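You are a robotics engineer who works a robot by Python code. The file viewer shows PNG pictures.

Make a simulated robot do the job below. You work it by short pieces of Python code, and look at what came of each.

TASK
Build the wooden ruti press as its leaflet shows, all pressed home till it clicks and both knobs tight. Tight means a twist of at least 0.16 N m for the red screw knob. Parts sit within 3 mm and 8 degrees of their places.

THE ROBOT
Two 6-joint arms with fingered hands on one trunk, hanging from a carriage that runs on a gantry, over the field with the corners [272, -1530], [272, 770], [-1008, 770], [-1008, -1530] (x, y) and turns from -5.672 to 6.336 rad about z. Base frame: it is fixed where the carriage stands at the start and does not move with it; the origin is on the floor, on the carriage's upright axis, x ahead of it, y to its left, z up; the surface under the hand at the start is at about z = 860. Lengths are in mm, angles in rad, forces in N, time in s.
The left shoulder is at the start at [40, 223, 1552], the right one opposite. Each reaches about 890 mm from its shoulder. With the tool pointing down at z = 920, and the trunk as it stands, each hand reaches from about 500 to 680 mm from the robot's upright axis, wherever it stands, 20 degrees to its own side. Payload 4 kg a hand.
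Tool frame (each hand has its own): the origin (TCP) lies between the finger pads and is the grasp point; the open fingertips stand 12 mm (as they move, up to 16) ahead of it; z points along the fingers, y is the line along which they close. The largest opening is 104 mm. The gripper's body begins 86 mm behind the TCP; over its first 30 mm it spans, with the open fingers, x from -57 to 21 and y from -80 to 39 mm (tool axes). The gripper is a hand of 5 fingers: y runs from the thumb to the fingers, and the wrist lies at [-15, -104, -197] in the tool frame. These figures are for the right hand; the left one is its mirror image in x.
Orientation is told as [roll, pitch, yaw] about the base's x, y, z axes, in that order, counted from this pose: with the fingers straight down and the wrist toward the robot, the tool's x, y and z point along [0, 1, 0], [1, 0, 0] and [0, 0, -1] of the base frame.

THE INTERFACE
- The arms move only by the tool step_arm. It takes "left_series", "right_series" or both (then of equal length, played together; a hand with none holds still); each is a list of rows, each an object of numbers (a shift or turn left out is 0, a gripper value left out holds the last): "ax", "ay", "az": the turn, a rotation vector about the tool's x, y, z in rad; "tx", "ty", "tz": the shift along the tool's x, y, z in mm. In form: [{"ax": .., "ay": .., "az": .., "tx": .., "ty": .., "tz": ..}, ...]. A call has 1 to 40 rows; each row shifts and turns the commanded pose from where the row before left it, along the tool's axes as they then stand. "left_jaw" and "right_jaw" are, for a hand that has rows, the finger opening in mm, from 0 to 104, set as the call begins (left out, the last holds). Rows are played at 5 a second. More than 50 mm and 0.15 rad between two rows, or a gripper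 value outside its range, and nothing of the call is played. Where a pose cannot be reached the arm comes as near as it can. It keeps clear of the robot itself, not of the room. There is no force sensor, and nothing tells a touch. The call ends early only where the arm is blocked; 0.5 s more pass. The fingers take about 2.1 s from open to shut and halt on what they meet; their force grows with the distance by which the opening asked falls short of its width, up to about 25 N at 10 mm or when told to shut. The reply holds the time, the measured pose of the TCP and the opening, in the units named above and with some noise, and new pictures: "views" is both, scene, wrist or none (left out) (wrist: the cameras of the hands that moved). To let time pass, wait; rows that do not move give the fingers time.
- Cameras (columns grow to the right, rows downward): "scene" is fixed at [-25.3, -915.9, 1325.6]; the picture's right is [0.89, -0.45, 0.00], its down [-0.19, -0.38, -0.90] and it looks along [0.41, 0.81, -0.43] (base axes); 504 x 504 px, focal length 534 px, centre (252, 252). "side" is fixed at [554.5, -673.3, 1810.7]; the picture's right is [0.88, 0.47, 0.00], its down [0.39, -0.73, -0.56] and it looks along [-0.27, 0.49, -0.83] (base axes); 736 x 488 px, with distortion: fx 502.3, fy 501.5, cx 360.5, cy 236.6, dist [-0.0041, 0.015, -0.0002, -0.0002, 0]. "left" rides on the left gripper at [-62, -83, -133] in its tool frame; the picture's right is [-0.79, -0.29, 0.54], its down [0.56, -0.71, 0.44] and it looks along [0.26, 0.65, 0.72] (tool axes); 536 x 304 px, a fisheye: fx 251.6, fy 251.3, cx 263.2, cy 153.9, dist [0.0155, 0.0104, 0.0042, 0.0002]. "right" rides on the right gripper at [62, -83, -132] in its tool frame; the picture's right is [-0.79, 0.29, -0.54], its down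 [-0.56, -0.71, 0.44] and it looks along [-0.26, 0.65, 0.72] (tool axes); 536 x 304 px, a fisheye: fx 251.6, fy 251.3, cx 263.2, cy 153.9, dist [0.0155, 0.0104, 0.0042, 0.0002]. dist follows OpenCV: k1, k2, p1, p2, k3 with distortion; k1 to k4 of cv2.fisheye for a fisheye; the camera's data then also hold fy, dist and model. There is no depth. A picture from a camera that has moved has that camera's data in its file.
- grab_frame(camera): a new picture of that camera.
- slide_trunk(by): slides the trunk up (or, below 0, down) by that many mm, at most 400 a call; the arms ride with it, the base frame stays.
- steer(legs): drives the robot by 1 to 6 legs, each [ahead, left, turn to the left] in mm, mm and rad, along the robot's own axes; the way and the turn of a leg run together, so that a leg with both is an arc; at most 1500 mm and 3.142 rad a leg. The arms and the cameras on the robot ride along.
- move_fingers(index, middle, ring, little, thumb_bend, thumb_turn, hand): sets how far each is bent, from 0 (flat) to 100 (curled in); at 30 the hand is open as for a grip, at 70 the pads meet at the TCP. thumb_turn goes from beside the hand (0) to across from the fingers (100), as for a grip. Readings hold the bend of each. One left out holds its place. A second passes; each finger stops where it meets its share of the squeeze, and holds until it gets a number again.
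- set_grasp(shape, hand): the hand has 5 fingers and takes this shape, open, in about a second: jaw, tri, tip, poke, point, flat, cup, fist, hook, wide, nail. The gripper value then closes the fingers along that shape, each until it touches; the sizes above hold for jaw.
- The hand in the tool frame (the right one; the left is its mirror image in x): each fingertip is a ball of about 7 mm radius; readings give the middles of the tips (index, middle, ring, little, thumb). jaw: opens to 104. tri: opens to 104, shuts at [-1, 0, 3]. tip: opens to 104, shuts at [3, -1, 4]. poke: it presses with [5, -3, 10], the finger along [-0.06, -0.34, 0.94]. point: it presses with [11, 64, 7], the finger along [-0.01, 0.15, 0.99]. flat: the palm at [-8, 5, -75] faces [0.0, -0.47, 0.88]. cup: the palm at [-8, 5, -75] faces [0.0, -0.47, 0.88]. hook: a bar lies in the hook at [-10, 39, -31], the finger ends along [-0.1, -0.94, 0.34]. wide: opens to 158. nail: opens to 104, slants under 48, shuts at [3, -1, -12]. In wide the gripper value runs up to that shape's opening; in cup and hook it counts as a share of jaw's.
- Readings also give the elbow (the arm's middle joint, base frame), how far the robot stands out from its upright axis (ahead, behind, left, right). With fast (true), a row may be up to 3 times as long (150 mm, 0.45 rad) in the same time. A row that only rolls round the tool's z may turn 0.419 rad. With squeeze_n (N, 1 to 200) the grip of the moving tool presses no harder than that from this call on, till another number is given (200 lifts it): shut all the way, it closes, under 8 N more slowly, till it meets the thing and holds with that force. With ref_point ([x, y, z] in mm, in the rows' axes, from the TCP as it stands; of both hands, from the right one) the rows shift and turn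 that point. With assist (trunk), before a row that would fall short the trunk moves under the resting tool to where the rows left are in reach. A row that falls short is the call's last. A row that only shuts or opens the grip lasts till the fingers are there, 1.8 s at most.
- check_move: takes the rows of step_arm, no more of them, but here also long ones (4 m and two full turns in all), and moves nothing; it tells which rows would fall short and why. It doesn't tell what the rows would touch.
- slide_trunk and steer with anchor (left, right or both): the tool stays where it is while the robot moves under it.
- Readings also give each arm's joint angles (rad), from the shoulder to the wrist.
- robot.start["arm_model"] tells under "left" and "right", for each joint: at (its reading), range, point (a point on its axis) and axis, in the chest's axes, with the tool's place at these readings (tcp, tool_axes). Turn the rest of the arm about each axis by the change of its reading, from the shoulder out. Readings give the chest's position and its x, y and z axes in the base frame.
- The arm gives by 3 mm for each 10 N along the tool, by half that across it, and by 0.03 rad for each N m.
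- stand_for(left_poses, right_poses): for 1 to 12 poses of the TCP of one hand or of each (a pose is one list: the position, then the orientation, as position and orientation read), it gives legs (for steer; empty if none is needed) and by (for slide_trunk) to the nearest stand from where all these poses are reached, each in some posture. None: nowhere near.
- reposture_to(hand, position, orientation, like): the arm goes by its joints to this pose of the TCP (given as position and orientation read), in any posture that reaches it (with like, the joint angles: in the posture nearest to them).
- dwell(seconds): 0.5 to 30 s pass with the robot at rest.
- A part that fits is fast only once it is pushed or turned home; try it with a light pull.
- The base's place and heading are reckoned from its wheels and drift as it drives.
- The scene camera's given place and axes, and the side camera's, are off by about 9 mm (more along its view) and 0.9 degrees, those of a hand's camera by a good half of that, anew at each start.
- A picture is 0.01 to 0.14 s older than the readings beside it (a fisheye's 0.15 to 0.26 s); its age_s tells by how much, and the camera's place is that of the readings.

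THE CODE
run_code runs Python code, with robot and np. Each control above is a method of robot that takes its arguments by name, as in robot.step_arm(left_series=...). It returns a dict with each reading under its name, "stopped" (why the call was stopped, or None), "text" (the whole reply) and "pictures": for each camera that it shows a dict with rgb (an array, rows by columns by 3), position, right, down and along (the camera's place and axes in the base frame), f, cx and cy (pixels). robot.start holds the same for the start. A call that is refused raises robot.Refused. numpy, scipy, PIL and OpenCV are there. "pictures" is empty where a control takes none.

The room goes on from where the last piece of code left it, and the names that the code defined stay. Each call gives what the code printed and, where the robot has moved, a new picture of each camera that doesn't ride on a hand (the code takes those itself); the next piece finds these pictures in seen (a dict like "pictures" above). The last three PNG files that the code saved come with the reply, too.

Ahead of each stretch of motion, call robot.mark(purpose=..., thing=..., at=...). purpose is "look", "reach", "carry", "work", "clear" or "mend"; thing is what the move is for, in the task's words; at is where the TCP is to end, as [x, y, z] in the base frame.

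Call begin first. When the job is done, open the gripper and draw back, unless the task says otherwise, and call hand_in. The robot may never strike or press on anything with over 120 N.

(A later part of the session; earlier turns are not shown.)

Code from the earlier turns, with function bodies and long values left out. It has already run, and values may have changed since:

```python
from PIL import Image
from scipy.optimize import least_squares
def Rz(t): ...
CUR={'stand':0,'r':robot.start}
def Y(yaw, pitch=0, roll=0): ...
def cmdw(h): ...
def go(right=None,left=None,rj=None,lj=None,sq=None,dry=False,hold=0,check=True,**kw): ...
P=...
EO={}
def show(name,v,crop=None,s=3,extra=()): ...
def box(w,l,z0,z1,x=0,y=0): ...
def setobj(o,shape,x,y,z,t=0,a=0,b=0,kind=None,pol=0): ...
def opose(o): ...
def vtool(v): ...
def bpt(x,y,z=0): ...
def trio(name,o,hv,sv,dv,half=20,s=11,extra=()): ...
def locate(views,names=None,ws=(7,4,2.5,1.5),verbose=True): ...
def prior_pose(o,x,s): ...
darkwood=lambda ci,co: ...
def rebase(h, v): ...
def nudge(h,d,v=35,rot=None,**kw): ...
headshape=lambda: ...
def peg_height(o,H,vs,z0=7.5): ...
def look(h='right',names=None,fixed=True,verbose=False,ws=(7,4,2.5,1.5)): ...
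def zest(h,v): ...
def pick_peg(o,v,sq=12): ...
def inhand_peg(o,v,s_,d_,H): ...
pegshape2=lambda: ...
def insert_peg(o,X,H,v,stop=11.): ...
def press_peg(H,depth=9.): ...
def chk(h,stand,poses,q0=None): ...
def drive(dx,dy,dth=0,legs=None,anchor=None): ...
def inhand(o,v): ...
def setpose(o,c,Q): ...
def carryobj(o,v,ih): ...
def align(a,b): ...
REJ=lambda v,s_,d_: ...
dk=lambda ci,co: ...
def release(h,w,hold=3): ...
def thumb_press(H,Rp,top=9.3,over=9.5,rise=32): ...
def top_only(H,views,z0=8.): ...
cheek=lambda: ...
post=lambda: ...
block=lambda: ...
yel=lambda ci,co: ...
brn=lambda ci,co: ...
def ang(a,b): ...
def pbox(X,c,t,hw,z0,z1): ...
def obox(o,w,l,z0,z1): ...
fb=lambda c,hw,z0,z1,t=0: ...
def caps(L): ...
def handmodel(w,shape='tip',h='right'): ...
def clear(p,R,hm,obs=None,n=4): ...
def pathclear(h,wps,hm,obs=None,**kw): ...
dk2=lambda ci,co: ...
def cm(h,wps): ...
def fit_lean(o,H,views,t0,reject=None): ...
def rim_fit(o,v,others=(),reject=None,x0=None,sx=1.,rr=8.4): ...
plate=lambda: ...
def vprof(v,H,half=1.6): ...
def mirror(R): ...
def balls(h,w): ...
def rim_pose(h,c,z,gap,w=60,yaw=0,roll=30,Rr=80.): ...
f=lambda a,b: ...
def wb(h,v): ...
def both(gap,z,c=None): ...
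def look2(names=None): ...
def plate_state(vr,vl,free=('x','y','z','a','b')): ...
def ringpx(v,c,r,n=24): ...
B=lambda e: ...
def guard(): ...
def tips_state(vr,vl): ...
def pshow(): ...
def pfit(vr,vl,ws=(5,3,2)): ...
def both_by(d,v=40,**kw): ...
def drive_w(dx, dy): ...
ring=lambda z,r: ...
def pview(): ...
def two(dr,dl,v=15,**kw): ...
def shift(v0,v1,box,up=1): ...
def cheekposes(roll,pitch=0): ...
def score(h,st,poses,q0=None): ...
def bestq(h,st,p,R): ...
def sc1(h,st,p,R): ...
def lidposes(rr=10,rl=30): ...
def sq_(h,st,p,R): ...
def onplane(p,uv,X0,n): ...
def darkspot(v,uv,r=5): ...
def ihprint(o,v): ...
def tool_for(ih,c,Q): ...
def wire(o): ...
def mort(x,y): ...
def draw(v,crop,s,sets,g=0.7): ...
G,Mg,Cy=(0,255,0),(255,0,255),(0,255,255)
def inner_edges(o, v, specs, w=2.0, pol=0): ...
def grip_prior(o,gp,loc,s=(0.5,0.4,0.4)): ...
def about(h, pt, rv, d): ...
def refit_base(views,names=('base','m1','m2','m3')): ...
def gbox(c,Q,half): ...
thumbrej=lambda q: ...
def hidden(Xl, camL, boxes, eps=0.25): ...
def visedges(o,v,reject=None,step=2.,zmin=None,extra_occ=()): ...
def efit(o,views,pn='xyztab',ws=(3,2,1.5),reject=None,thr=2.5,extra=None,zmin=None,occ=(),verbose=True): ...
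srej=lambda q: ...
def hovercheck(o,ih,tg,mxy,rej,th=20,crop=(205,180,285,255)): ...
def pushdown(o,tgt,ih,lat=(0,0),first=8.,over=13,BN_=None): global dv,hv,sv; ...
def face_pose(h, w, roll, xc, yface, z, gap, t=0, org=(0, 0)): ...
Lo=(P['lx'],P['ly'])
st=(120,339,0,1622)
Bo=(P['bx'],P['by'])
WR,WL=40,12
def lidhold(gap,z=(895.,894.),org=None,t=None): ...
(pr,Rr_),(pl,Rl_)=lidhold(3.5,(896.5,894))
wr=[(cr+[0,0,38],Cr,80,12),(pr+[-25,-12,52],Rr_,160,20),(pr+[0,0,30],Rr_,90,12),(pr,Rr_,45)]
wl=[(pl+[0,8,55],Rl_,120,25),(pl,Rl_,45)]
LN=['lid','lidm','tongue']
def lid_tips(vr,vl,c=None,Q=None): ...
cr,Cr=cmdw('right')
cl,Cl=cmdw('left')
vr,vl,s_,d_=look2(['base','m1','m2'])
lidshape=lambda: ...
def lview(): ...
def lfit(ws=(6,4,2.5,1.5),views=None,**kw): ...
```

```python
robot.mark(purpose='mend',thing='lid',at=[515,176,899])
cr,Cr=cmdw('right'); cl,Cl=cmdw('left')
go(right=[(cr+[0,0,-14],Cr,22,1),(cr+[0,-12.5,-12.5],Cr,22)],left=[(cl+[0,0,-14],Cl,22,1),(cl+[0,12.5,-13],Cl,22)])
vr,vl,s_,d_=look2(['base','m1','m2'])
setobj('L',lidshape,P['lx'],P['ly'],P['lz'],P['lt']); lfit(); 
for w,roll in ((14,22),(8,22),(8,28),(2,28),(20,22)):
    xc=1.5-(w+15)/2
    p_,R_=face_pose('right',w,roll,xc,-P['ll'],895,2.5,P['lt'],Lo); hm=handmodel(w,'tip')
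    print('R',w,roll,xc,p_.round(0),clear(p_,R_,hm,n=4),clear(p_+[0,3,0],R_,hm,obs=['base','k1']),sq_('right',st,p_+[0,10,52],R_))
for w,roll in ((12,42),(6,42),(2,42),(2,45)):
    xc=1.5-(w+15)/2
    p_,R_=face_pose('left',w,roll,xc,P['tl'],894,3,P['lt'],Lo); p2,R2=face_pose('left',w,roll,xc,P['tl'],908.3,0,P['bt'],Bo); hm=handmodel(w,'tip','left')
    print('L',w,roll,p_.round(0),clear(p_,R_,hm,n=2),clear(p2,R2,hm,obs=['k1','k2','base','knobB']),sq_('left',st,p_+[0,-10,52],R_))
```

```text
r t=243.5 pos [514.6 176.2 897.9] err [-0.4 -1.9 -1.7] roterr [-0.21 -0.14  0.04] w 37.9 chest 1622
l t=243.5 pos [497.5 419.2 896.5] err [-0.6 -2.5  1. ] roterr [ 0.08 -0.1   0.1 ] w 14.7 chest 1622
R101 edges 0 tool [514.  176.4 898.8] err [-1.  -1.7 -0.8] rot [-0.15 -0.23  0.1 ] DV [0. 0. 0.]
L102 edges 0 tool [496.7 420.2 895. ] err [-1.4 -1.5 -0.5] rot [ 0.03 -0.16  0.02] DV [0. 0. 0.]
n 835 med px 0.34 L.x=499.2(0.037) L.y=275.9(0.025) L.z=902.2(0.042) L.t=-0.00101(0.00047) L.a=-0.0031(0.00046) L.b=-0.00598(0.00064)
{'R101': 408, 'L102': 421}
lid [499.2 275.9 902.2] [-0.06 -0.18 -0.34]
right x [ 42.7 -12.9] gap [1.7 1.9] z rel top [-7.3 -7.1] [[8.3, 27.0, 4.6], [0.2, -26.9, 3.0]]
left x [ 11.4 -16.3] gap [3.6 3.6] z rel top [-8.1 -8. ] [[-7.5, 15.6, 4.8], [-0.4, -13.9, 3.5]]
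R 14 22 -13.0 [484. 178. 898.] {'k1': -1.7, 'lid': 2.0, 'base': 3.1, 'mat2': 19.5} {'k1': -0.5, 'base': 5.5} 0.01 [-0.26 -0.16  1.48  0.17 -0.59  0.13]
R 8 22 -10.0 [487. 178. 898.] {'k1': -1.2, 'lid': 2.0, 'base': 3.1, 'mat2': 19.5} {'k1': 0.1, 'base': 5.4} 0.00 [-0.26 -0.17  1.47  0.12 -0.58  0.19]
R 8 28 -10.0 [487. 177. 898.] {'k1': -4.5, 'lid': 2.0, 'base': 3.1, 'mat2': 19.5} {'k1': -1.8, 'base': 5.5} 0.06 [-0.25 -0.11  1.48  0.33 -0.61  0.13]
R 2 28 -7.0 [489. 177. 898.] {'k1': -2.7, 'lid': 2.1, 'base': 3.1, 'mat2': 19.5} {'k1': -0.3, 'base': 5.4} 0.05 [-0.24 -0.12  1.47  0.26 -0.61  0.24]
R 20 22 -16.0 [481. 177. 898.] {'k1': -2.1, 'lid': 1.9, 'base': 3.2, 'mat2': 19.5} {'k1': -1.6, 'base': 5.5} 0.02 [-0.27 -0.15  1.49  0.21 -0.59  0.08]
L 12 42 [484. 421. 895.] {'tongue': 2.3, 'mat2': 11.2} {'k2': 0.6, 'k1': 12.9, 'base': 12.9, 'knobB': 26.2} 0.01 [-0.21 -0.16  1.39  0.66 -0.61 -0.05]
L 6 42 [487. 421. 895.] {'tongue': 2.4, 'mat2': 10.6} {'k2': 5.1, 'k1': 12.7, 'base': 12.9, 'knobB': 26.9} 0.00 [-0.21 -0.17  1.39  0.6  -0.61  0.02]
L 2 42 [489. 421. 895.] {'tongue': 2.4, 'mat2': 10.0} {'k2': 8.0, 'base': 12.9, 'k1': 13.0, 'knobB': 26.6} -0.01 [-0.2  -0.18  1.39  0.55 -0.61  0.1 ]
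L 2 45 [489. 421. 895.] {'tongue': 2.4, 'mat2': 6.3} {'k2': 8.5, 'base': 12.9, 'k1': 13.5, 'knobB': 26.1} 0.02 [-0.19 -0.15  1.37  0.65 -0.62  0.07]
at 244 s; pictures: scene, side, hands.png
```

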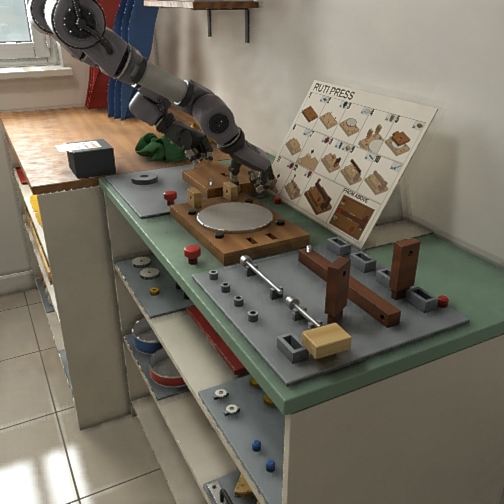

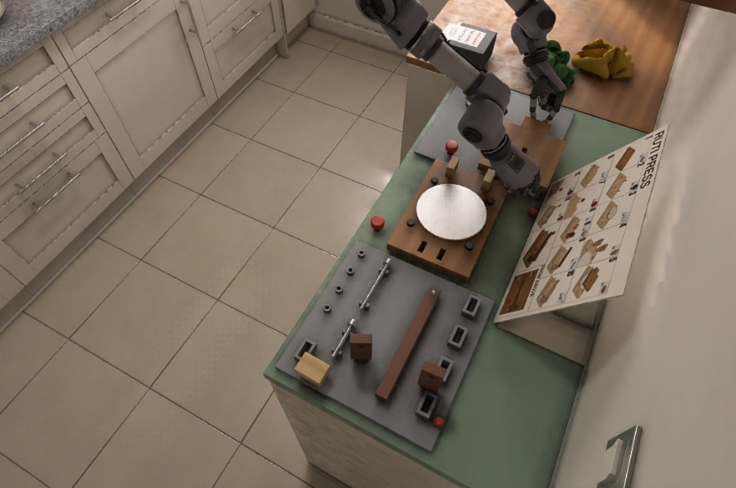

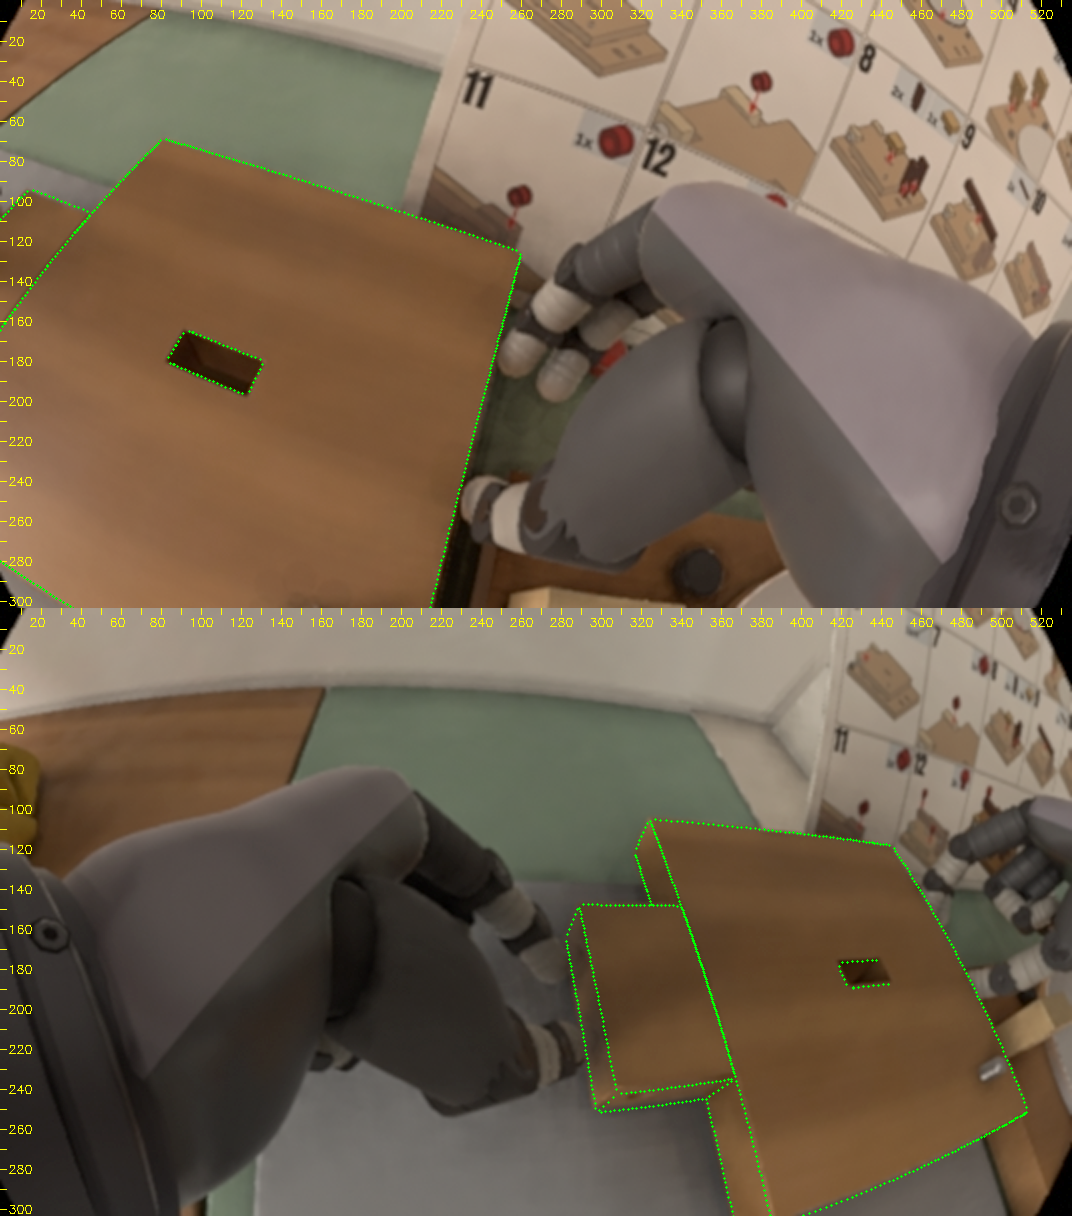

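```python
P['lx'],P['ly'],P['lt']=499.2,275.9,-0.001; Lo=(P['lx'],P['ly'])
def face_pose2(h,w,roll,xi,yface,z,gap,pre,t=0,org=(0,0)):
    # index ball at xi, gap off the face; thumb stands pre mm further in
    s=-1 if h=='right' else 1; b=balls(h,w); rad=np.array([7.2,7.2])
    def RR(a): R=Y(a[0],a[1],roll); return R if h=='right' else mirror(R)
    def f(a): q=b@RR(a).T; return [s*(q[0,1]-q[1,1])-pre,q[0,2]-q[1,2]]
    a=least_squares(f,[0,0]).x; R=RR(a); q=b@R.T
    p=np.array([xi-q[0,0],yface+s*(gap+rad[0])-q[0,1],z-q[0,2]])
    return Rz(t)@p+[org[0],org[1],0],Rz(t)@R
for w,roll,xi,pre in ((30,18,31,4),(30,20,33,4),(40,18,42,4.5),(24,20,27,3.5),(40,16,41,5)):
    p_,R_=face_pose2('right',w,roll,xi,-P['ll'],894.5,pre+1,pre,P['lt'],Lo); hm=handmodel(w,'tri')
    print('R',w,roll,xi,p_.round(0),clear(p_,R_,hm,n=4),sq_('right',st,p_+[0,13,52],R_),cm('right',[(p_,R_),(p_+[0,13,0],R_),(p_+[0,13,54],R_)]))
for w,roll,xi,pre in ((4,42,-7,-3),(12,42,-2,0),(8,42,-4,-1)):
    p_,R_=face_pose2('left',w,roll,xi,P['tl'],894,3,pre,P['lt'],Lo); p2,R2=face_pose2('left',w,roll,xi,P['tl'],908.3,0,pre,P['bt'],Bo); hm=handmodel(w,'tip','left')
    print('L',w,roll,p_.round(0),clear(p_,R_,hm,n=2),clear(p2,R2,hm,obs=['k1','k2','base','knobB']),sq_('left',st,p_+[0,-11,52],R_),cm('left',[(p_,R_),(p_+[0,-11,0],R_),(p_+[0,-11,54],R_)]))
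```

```text
R 30 18 31 [507. 176. 898.] {'lid': 1.6, 'base': 3.1, 'k1': 4.9, 'mat2': 16.9} -0.03 [-0.21 -0.2   1.4  -0.06 -0.53  0.28] every row is in reach
R 30 20 33 [509. 176. 898.] {'lid': 1.6, 'base': 3.0, 'k1': 5.3, 'mat2': 16.3} -0.01 [-0.21 -0.18  1.41  0.02 -0.54  0.25] every row is in reach
R 40 18 42 [513. 175. 898.] {'lid': 1.6, 'base': 3.0, 'k1': 6.3, 'mat2': 17.3} -0.02 [-0.19 -0.19  1.4  -0.02 -0.54  0.24] every row is in reach
R 24 20 27 [506. 176. 898.] {'lid': 1.6, 'base': 3.0, 'k1': 4.9, 'mat2': 15.9} -0.02 [-0.22 -0.19  1.41 -0.01 -0.53  0.28] every row is in reach
R 40 16 41 [512. 175. 898.] {'lid': 1.6, 'base': 3.0, 'k1': 6.5, 'mat2': 18.1} -0.04 [-0.2  -0.21  1.39 -0.11 -0.53  0.28] right hand would fall short: row 3 (row 3: the arm would meet the robot's body; short by 9.0 mm and 0.0 rad; the last pose is in reach with the trunk moved by -350.0 mm; with assist the robot looks for a place from which the rows are in reach)
L 4 42 [483. 421. 895.] {'tongue': 0.8, 'mat2': 10.4} {'k2': 1.4, 'base': 12.9, 'k1': 14.0, 'knobB': 26.0} 0.03 [-0.18 -0.14  1.38  0.66 -0.71 -0.06] every row is in reach
L 12 42 [483. 419. 895.] {'tongue': 0.2, 'mat2': 11.2} {'k2': -3.0, 'base': 12.9, 'k1': 16.0, 'knobB': 21.0} 0.00 [-0.22 -0.17  1.4   0.64 -0.6  -0.04] every row is in reach
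L 8 42 [483. 420. 895.] {'tongue': 0.8, 'mat2': 10.9} {'k2': -0.8, 'base': 12.9, 'k1': 15.8, 'knobB': 22.1} 0.01 [-0.21 -0.16  1.39  0.63 -0.63 -0.03] every row is in reach
at 244 s; pictures: scene, side
```

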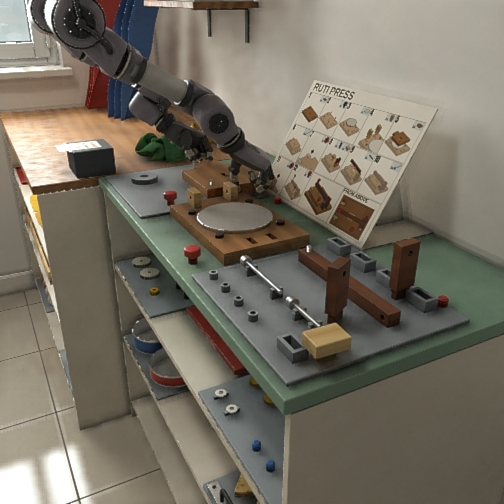

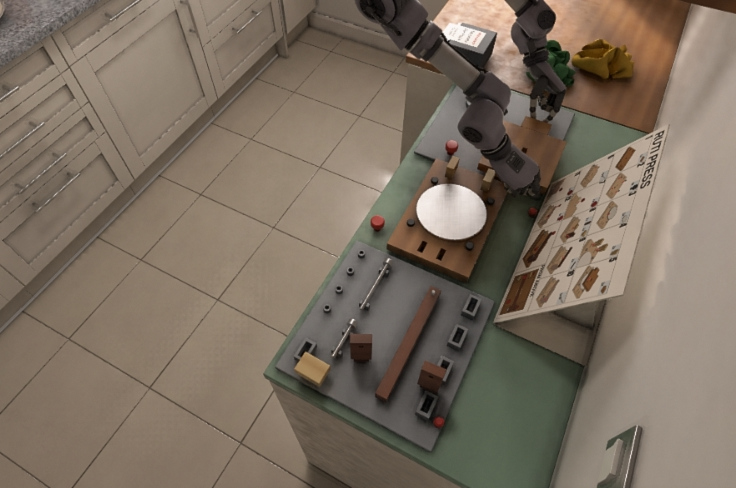

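```python
WR,WL=30,4
(pr,Rr_)=face_pose2('right',WR,20,33,-P['ll'],895.3,4.5,4,P['lt'],Lo); (pl,Rl_)=face_pose2('left',WL,42,-3,P['tl'],893.8,3,-2,P['lt'],Lo)
go(right=[(pr+[1,0.5,0.5],Rr_,15)],left=[(pl+[0,1,0.5],Rl_,15)],rj=WR,lj=WL)
vr,vl,s_,d_=look2(LN); lid_tips(vr,vl); setobj('L',lidshape,P['lx'],P['ly'],P['lz'],P['lt']); lview()
```

```text
r t=245.1 pos [511.3 173.5 898.7] err [ 1.5 -3.  -0.2] roterr [-0.15 -0.12  0.11] w 30.2 chest 1622
l t=245.1 pos [484.9 418.8 896. ] err [-1.5 -2.4  0.4] roterr [-0.04 -0.08  0.08] w 2.2 chest 1622
R103 edges 45 tool [509.9 174.  898.5] err [-1.5 -1.6 -0.4] rot [-0.13 -0.13  0.09] DV [-1.7  1.5  0.2]
L104 edges 59 tool [484.4 419.  895.5] err [-3.6 -1.6 -0.2] rot [0.03 0.07 0.04] DV [-3.1  1.2  0.4]
right x [ 34.1 -11.3] gap [6.6 1.9] z rel top [-7.5 -7.6] [[6.4, 21.8, 3.5], [0.1, -23.0, 3.3]]
left x [ -5.  -24.8] gap [1.8 3.2] z rel top [-8.8 -8.8] [[-6.3, 9.1, 4.2], [0.1, -10.3, 2.7]]
at 245 s; pictures: scene, side, hands.png
```

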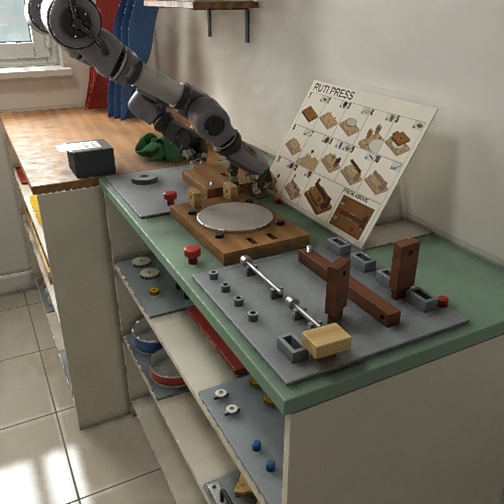

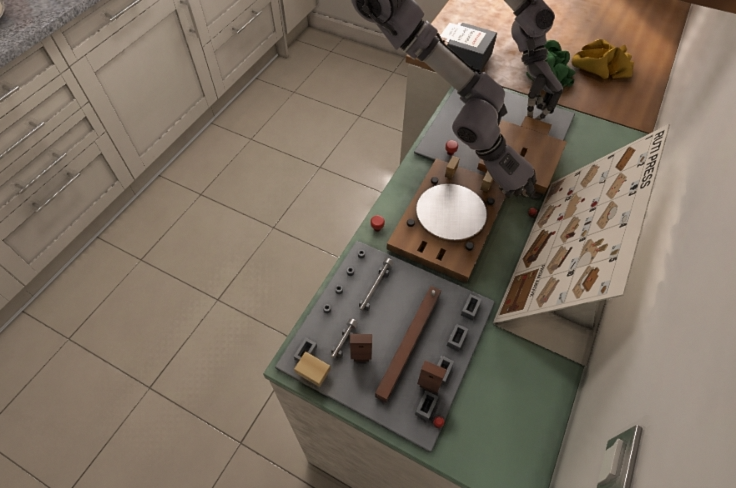

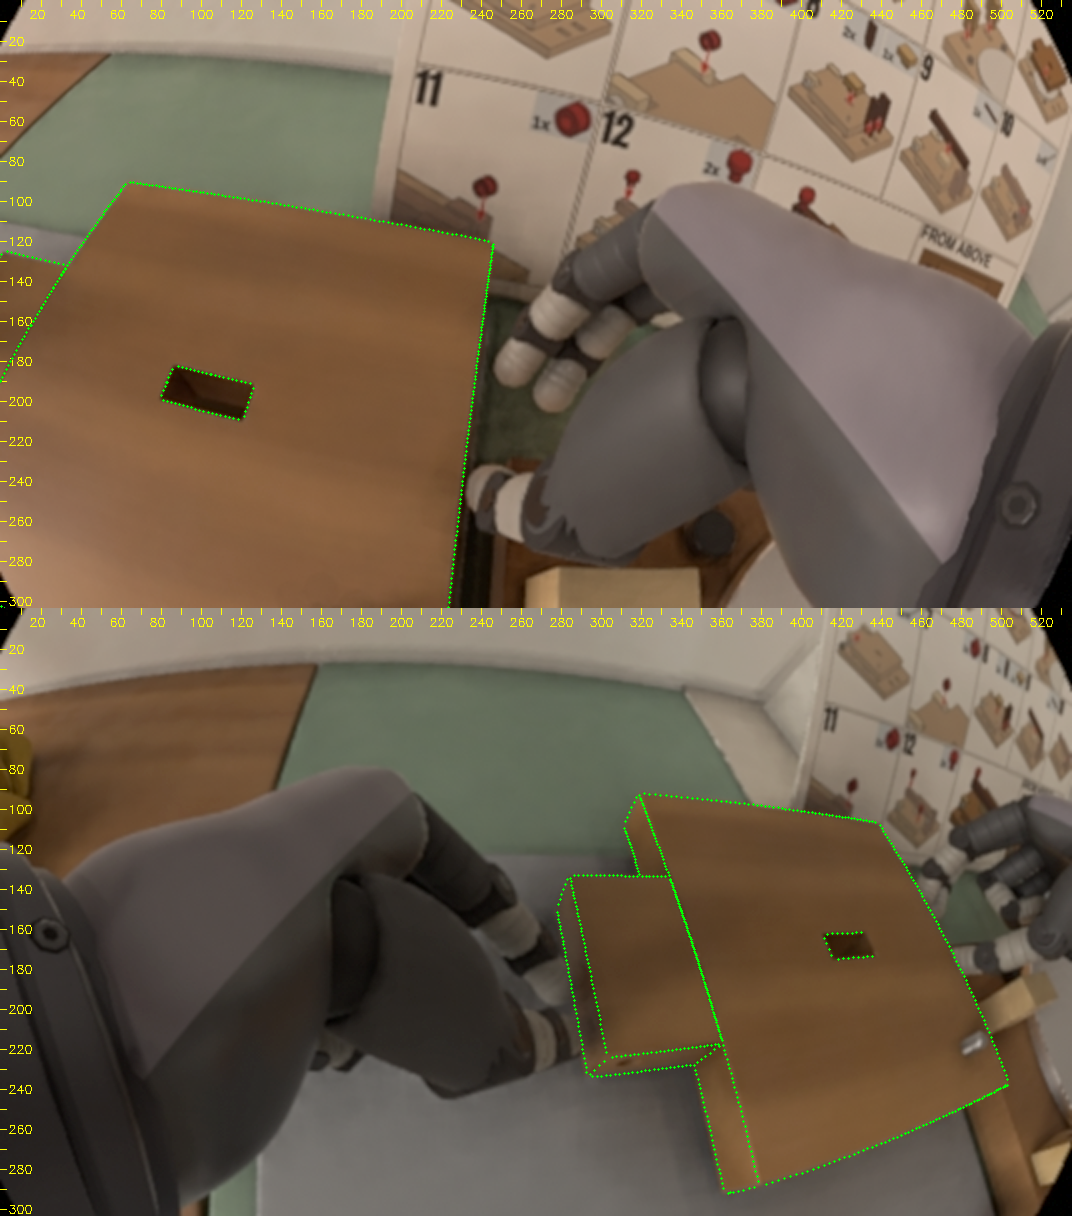

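```python
for v in list(EO):
    if v[0] in 'RL' and v not in (vr,vl): EO[v]=[]
cr,Cr=cmdw('right'); cl,Cl=cmdw('left')
go(right=[(cr+[-0.5,2.5,-1],Cr,8,1),(cr+[-0.5,14.0,-1.6],Cr,16)],left=[(cl+[1,-3.3,-0.3],Cl,10,1),(cl+[1,-11.3,-0.6],Cl,11)])
robot.mark(purpose='carry',thing='lid',at=bpt(10,-93,24).round().tolist())
both_by([0,0,14],25)
vr,vl,s_,d_=look2(['m1'])
P['L.z']+=11; lfit()
```

```text
r t=246.8 pos [511.6 179.7 897.7] err [  1.3 -10.2   0.4] roterr [-0.99 -0.15  0.37] w 29.0 chest 1622
l t=246.8 pos [487.6 413.9 893.5] err [-1.4  4.5 -1.5] roterr [ 0.64 -0.09  0.18] w 3.9 chest 1622
r t=248.1 pos [510.2 179.6 909.7] err [ -0.1 -10.3  -1.6] roterr [-1.12 -0.24  0.94] w 29.6 chest 1622
l t=248.1 pos [488.1 417.8 908. ] err [-0.9  8.4 -1. ] roterr [ 0.99 -0.15  0.64] w 2.1 chest 1622
R105 edges 0 tool [508.1 181.  909.2] err [ -0.3 -10.4  -2.1] rot [-1.01 -0.25  1.18] DV [0. 0. 0.]
L106 edges 0 tool [486.3 418.3 908.3] err [ 0.1  7.7 -0.7] rot [ 0.95 -0.11  0.4 ] DV [0. 0. 0.]
n 921 med px 0.40 L.x=498.0(0.029) L.y=276.7(0.025) L.z=914.5(0.042) L.t=-0.0191(0.0004) L.a=0.00103(0.00047) L.b=0.0598(0.00069)
{'R105': 406, 'L106': 509}
lid [498.  276.7 914.5] [-1.09  0.06  3.42]
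right x [ 35.4 -10. ] gap [-0.7 -3.5] z rel top [-6.2 -9.1] [[7.7, 20.7, 3.6], [-2.8, -23.9, 2.9]]
left x [ -3.8 -23.7] gap [0.4 1.3] z rel top [-8.  -9.2] [[-6.3, 10.8, 4.7], [0.1, -10.3, 2.7]]
at 249 s; pictures: scene, side, hands.png
```

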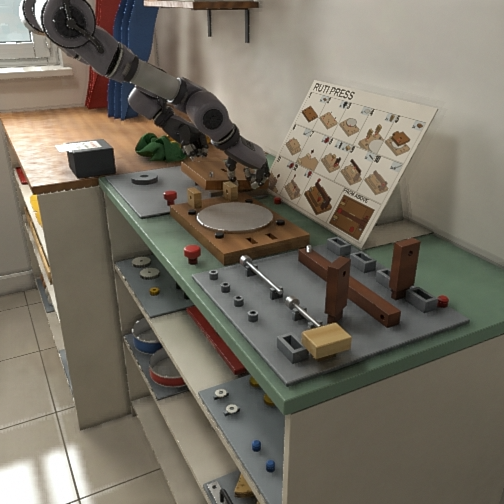

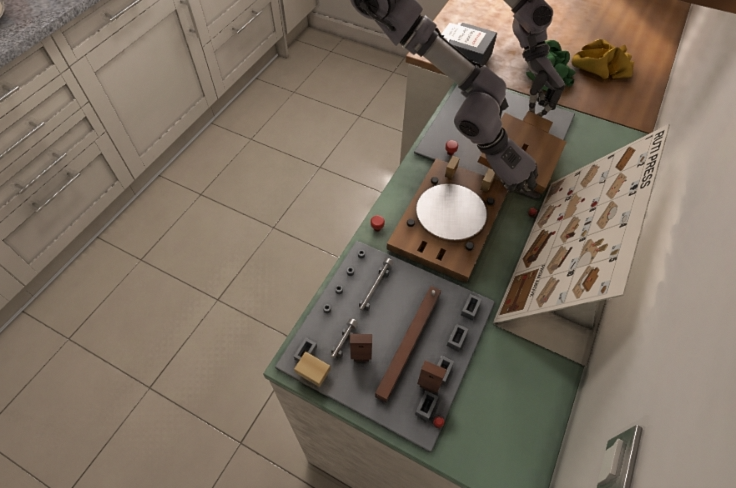

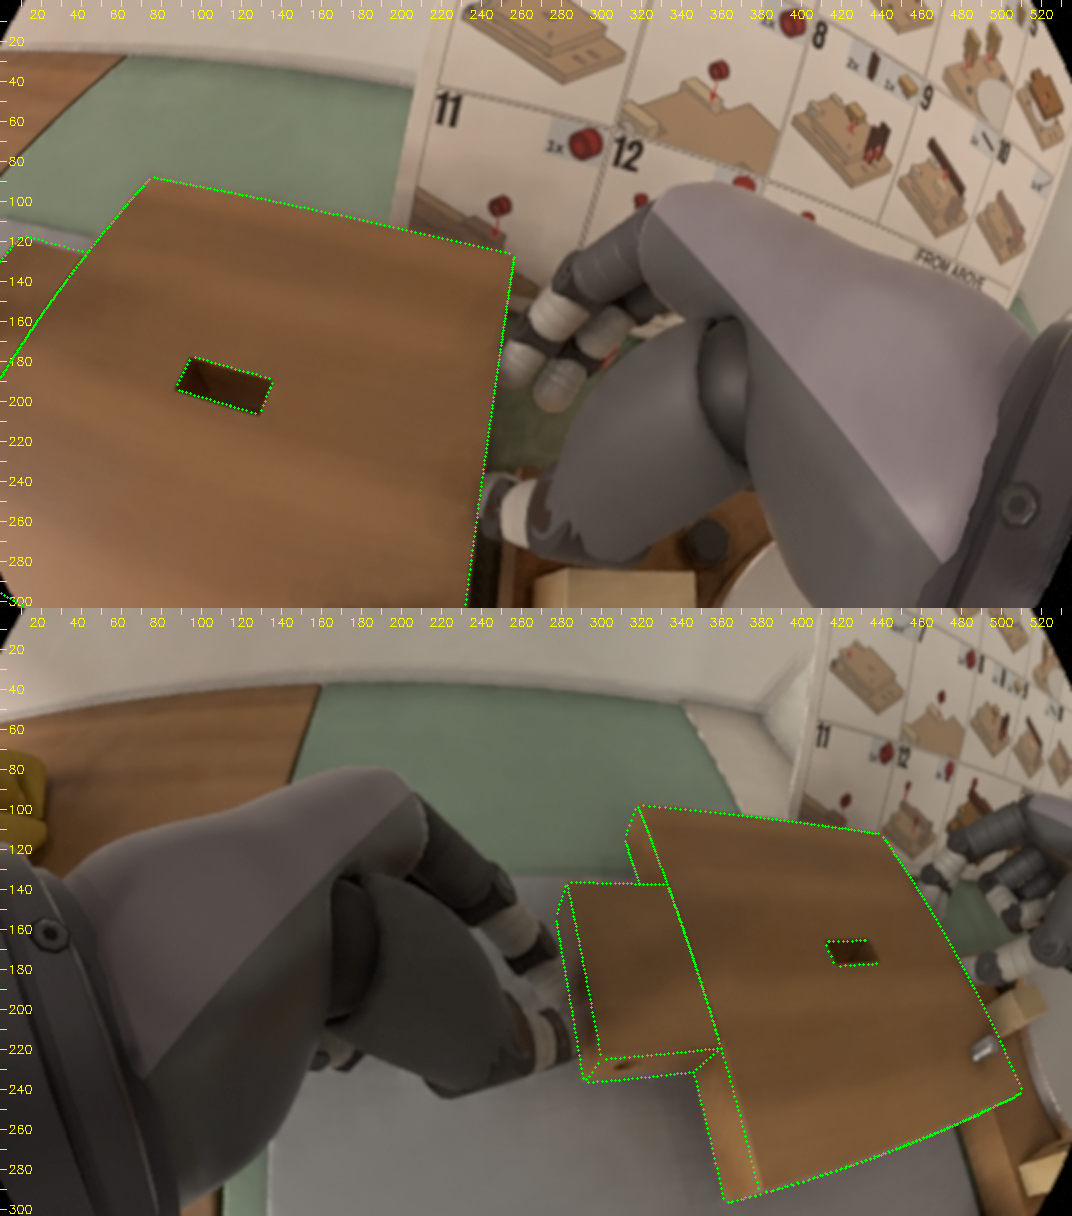

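```python
def tipw(h,v,k,w): p,R=vtool(v); return p+R@balls(h,w)[k]
tr=tipw('right',vr,1,WR)
Tr=about('right',tr+[0,10,2],np.radians([0,-3.4,2.8+1.7]),[4.5,0,41]); Tl=about('left',tipw('left',vl,0,WL)-[0,8,-1],np.radians([0,-1,1.0]),[-2,0,41])
print(Tr[0]-cmdw('right')[0],Tl[0]-cmdw('left')[0])
ihL=inhand('L',vl)
go(right=[(*Tr,45)],left=[(*Tl,45)])
vr,vl,s_,d_=look2(['m1'])
P['L.z']+=41; P['L.b']=0.01; P['L.t']=0.005; P['L.x']+=1; lfit()
```

```text
[ 4.662  1.781 42.345] [-2.132 -0.177 40.823]
r t=250.4 pos [513.6 181.8 954. ] err [  0.6 -11.3   0.3] roterr [-1.11 -0.44  0.56] w 29.5 chest 1622
l t=250.4 pos [482.  418.4 948.5] err [-2.1  7.9 -1.4] roterr [1.27 0.22 0.25] w 3.1 chest 1622
R107 edges 0 tool [512.9 182.6 952.8] err [ -0.2 -10.6  -0.9] rot [-1.11 -0.37  0.63] DV [0. 0. 0.]
L108 edges 0 tool [482.3 418.2 948.2] err [-1.8  7.7 -1.6] rot [1.15 0.04 0.27] DV [0. 0. 0.]
n 499 med px 0.47 L.x=501.7(0.035) L.y=277.4(0.039) L.z=955.1(0.061) L.t=0.0368(0.00055) L.a=0.0107(0.00083) L.b=0.0746(0.0017)
{'R107': 203, 'L108': 290}
lid [501.7 277.4 955.1] [2.11 0.61 4.27]
right x [ 31.2 -13.9] gap [-1.3 -3.4] z rel top [-0.7 -7.1] [[7.2, 22.7, 3.2], [-1.5, -21.8, 3.0]]
left x [ -3.7 -23.4] gap [-0.1  1.6] z rel top [ -9.9 -11.7] [[-6.6, 7.9, 4.1], [0.1, -10.3, 2.7]]
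at 250 s; pictures: scene, side, hands.png
```

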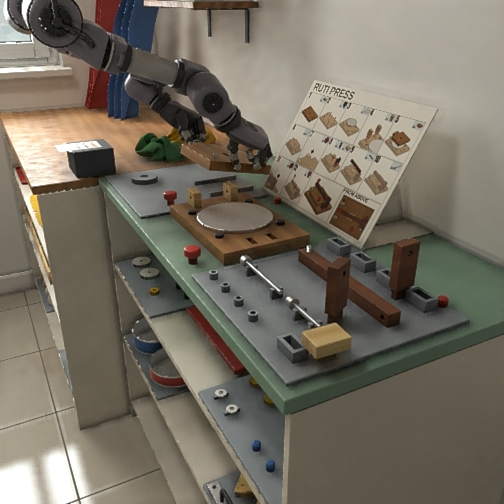

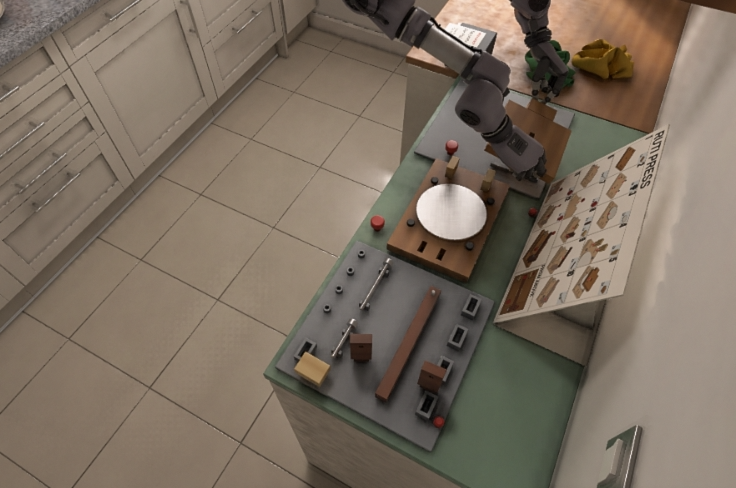

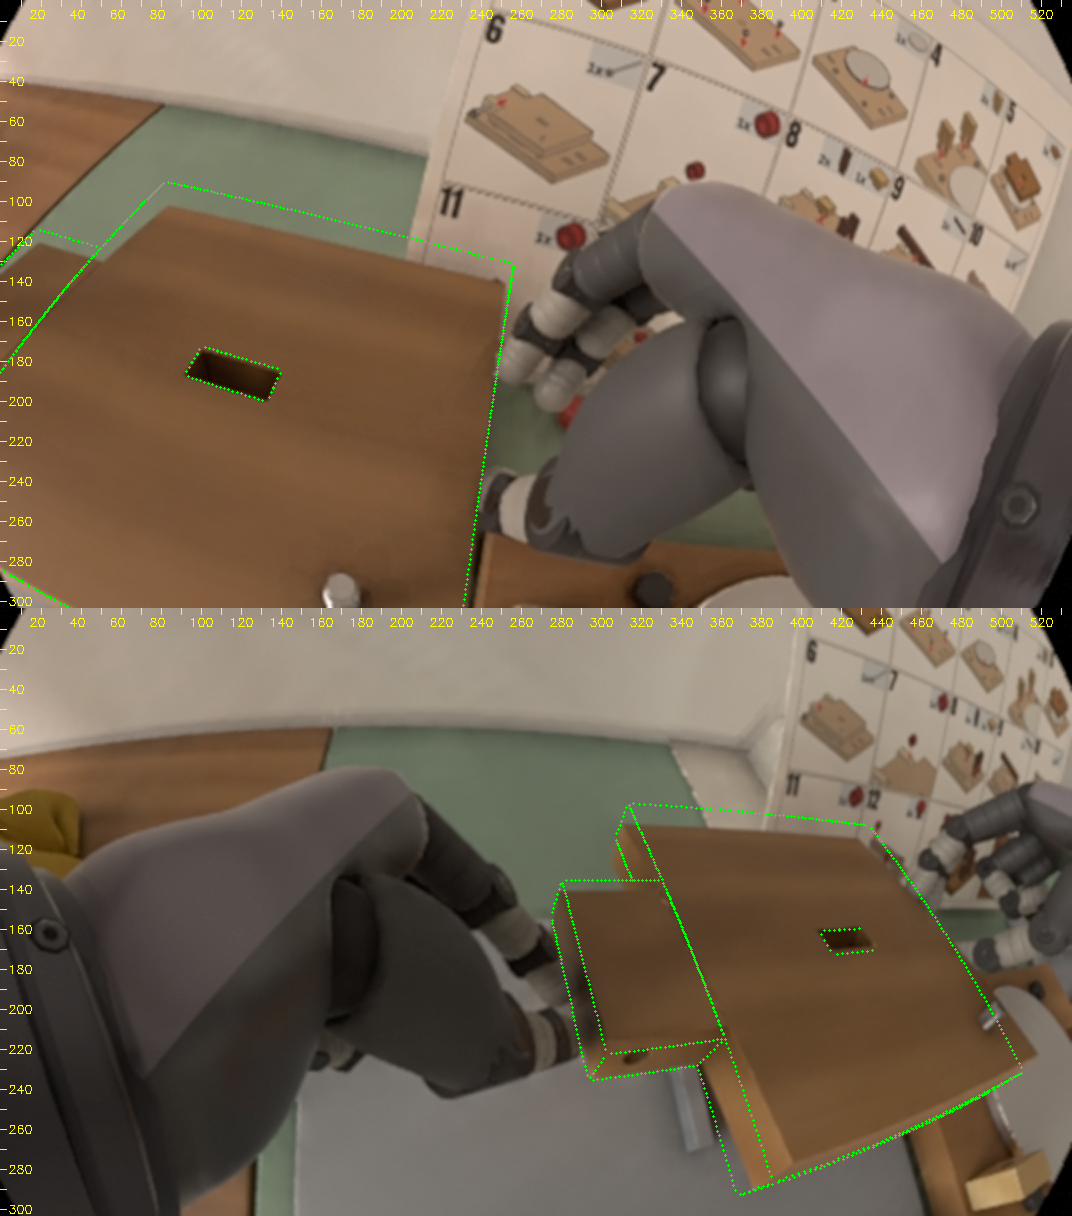

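```python
P['L.b']=0.24; P['L.z']-=1; lfit(ws=(8,5,3,2,1.5))
Image.fromarray(draw(s_,(170,120,290,215),10,[(visedges('L',s_)()[0],G)])).save('a.png')
```

```text
n 802 med px 0.32 L.x=503.7(0.028) L.y=277.7(0.028) L.z=954.3(0.047) L.t=0.0401(0.00038) L.a=0.00586(0.00052) L.b=0.228(0.00061)
{'R107': 293, 'L108': 503}
lid [503.7 277.7 954.3] [ 2.29  0.34 13.05]
right x [ 28.6 -15. ] gap [-1.1 -3.3] z rel top [ 3.9 -9.3] [[7.2, 22.7, 3.2], [-1.5, -21.8, 3.0]]
left x [ -4.1 -23.3] gap [-0.2  1.5] z rel top [ -9.3 -14.1] [[-6.6, 7.9, 4.1], [0.1, -10.3, 2.7]]
at 250 s; pictures: hands.png, a.png
```

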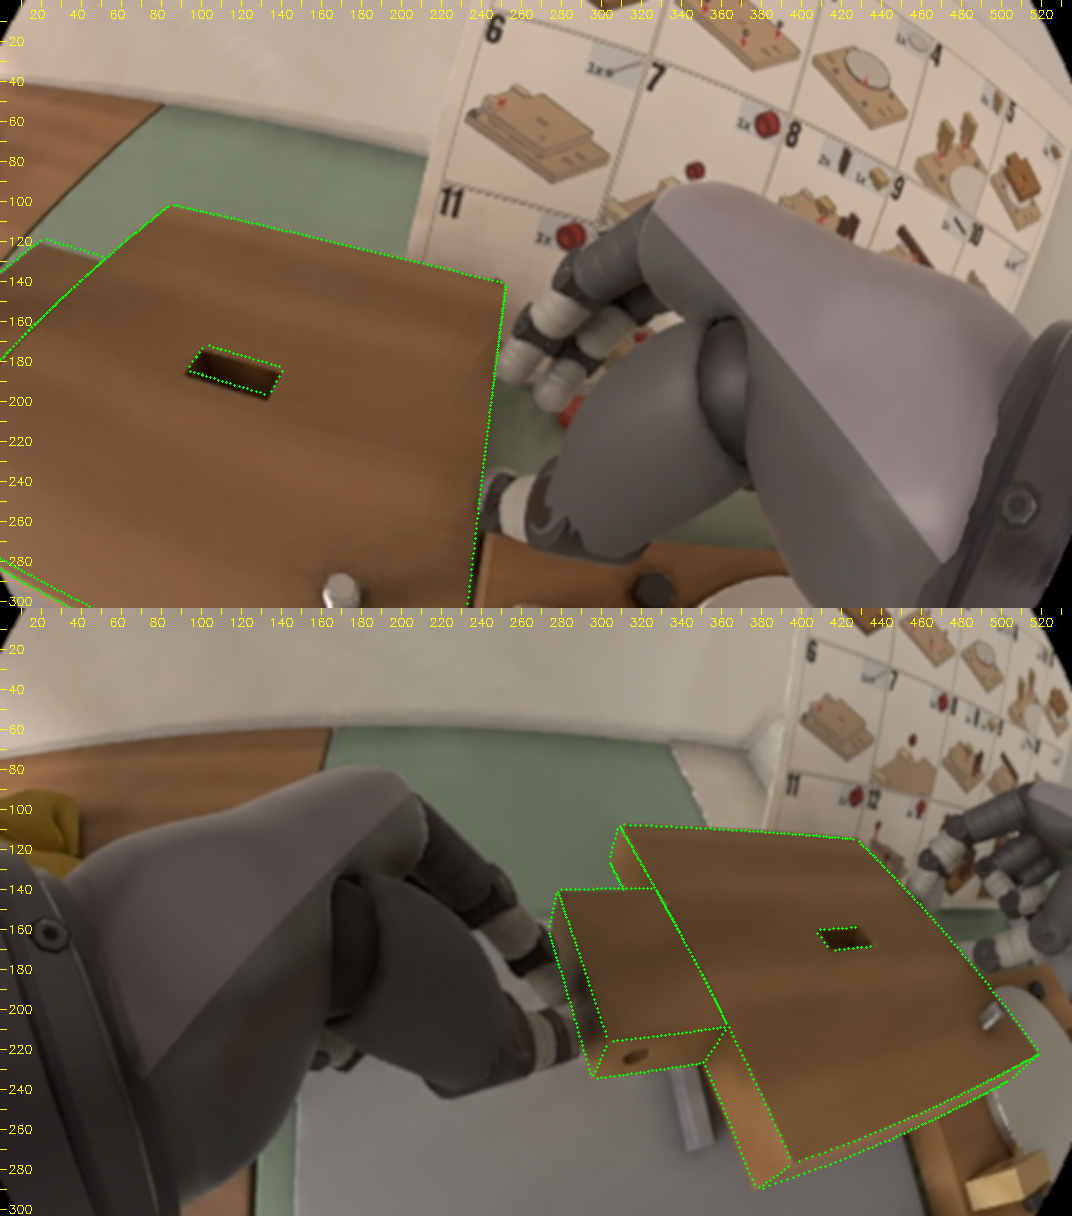

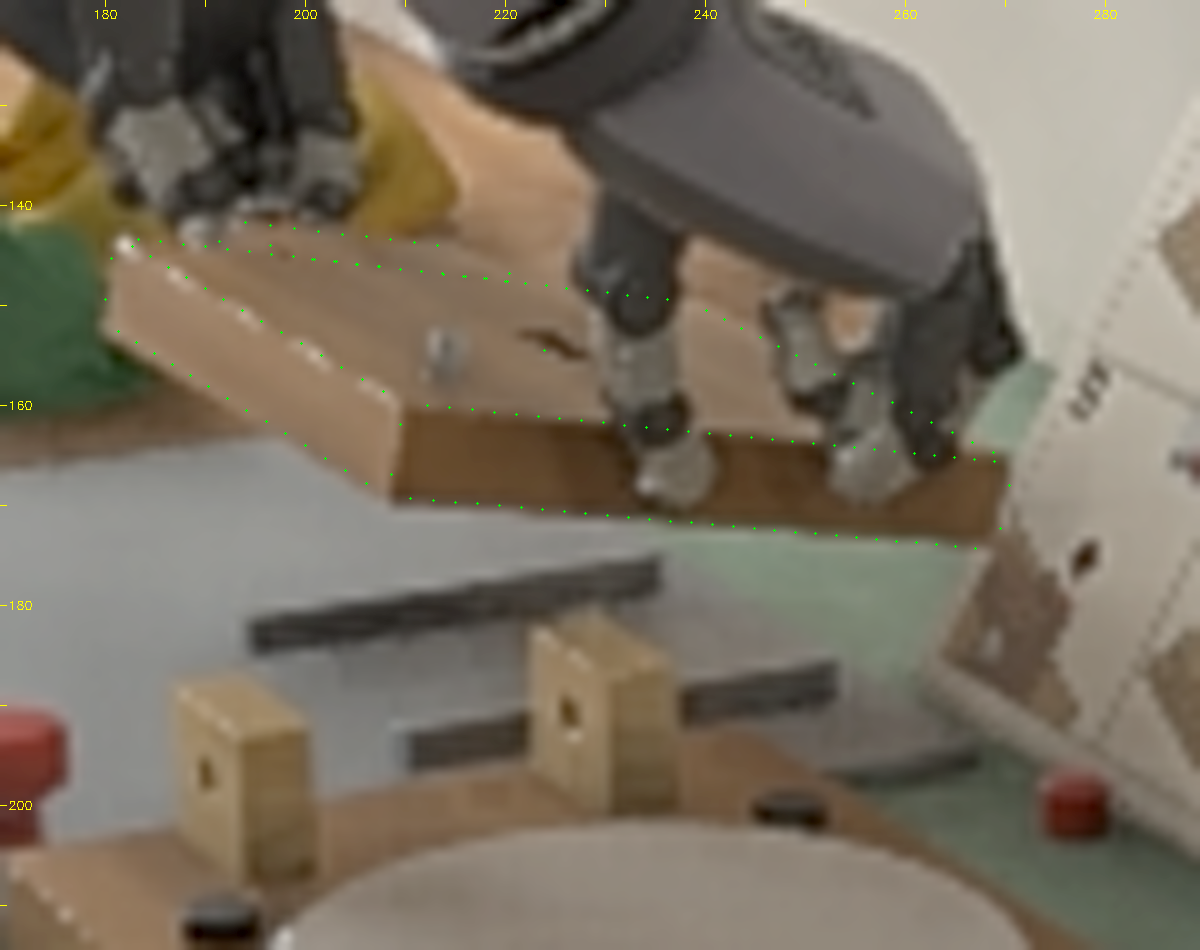

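```python
robot.mark(purpose='mend',thing='lid',at=[510,175,899])
a_=cr+[-0.5,14.0,-1.6]; b_=cl+[1,-11.3,-0.6]
go(right=[(a_+[0,0,16],Cr,45,5),(a_+[0,0,0.5],Cr,22,1),(a_+[0,-13.5,1.5],Cr,22)],left=[(b_+[0,0,16],Cl,45,5),(b_+[0,0,0.5],Cl,22,1),(b_+[0,13,1],Cl,22)])
vr,vl,s_,d_=look2(['m1'])
setobj('L',lidshape,P['lx'],P['ly'],P['lz'],P['lt']); lfit(ws=(8,5,3,2,1.5))
```

```text
r t=253.3 pos [510.3 172.5 898.5] err [-0.  -3.9 -0.3] roterr [-0.3  -0.26  0.21] w 29.1 chest 1622
l t=253.3 pos [488.4 420.2 894.3] err [-0.6 -2.1 -1.7] roterr [0.22 0.08 0.06] w 2.7 chest 1622
R109 edges 0 tool [511.3 172.6 897.5] err [ 1.  -3.8 -1.3] rot [-0.19 -0.25  0.21] DV [0. 0. 0.]
L110 edges 0 tool [488.  422.5 894.7] err [-1.   0.1 -1.4] rot [0.19 0.   0.19] DV [0. 0. 0.]
n 785 med px 0.26 L.x=501.1(0.03) L.y=280.0(0.026) L.z=901.9(0.045) L.t=1.32e-05(0.00041) L.a=-0.0017(0.0005) L.b=-0.00373(0.00064)
{'R109': 377, 'L110': 402}
lid [501.1 280.  901.9] [ 0.   -0.1  -0.21]
right x [ 33.5 -11.9] gap [12.1  7.5] z rel top [-7.7 -7.8] [[7.2, 21.5, 3.7], [9.3, -24.2, 3.8]]
left x [ -3.1 -22.9] gap [1.2 2.6] z rel top [-8.3 -8.3] [[-6.4, 7.1, 2.6], [0.1, -10.3, 2.7]]
at 253 s; pictures: scene, side, hands.png
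```

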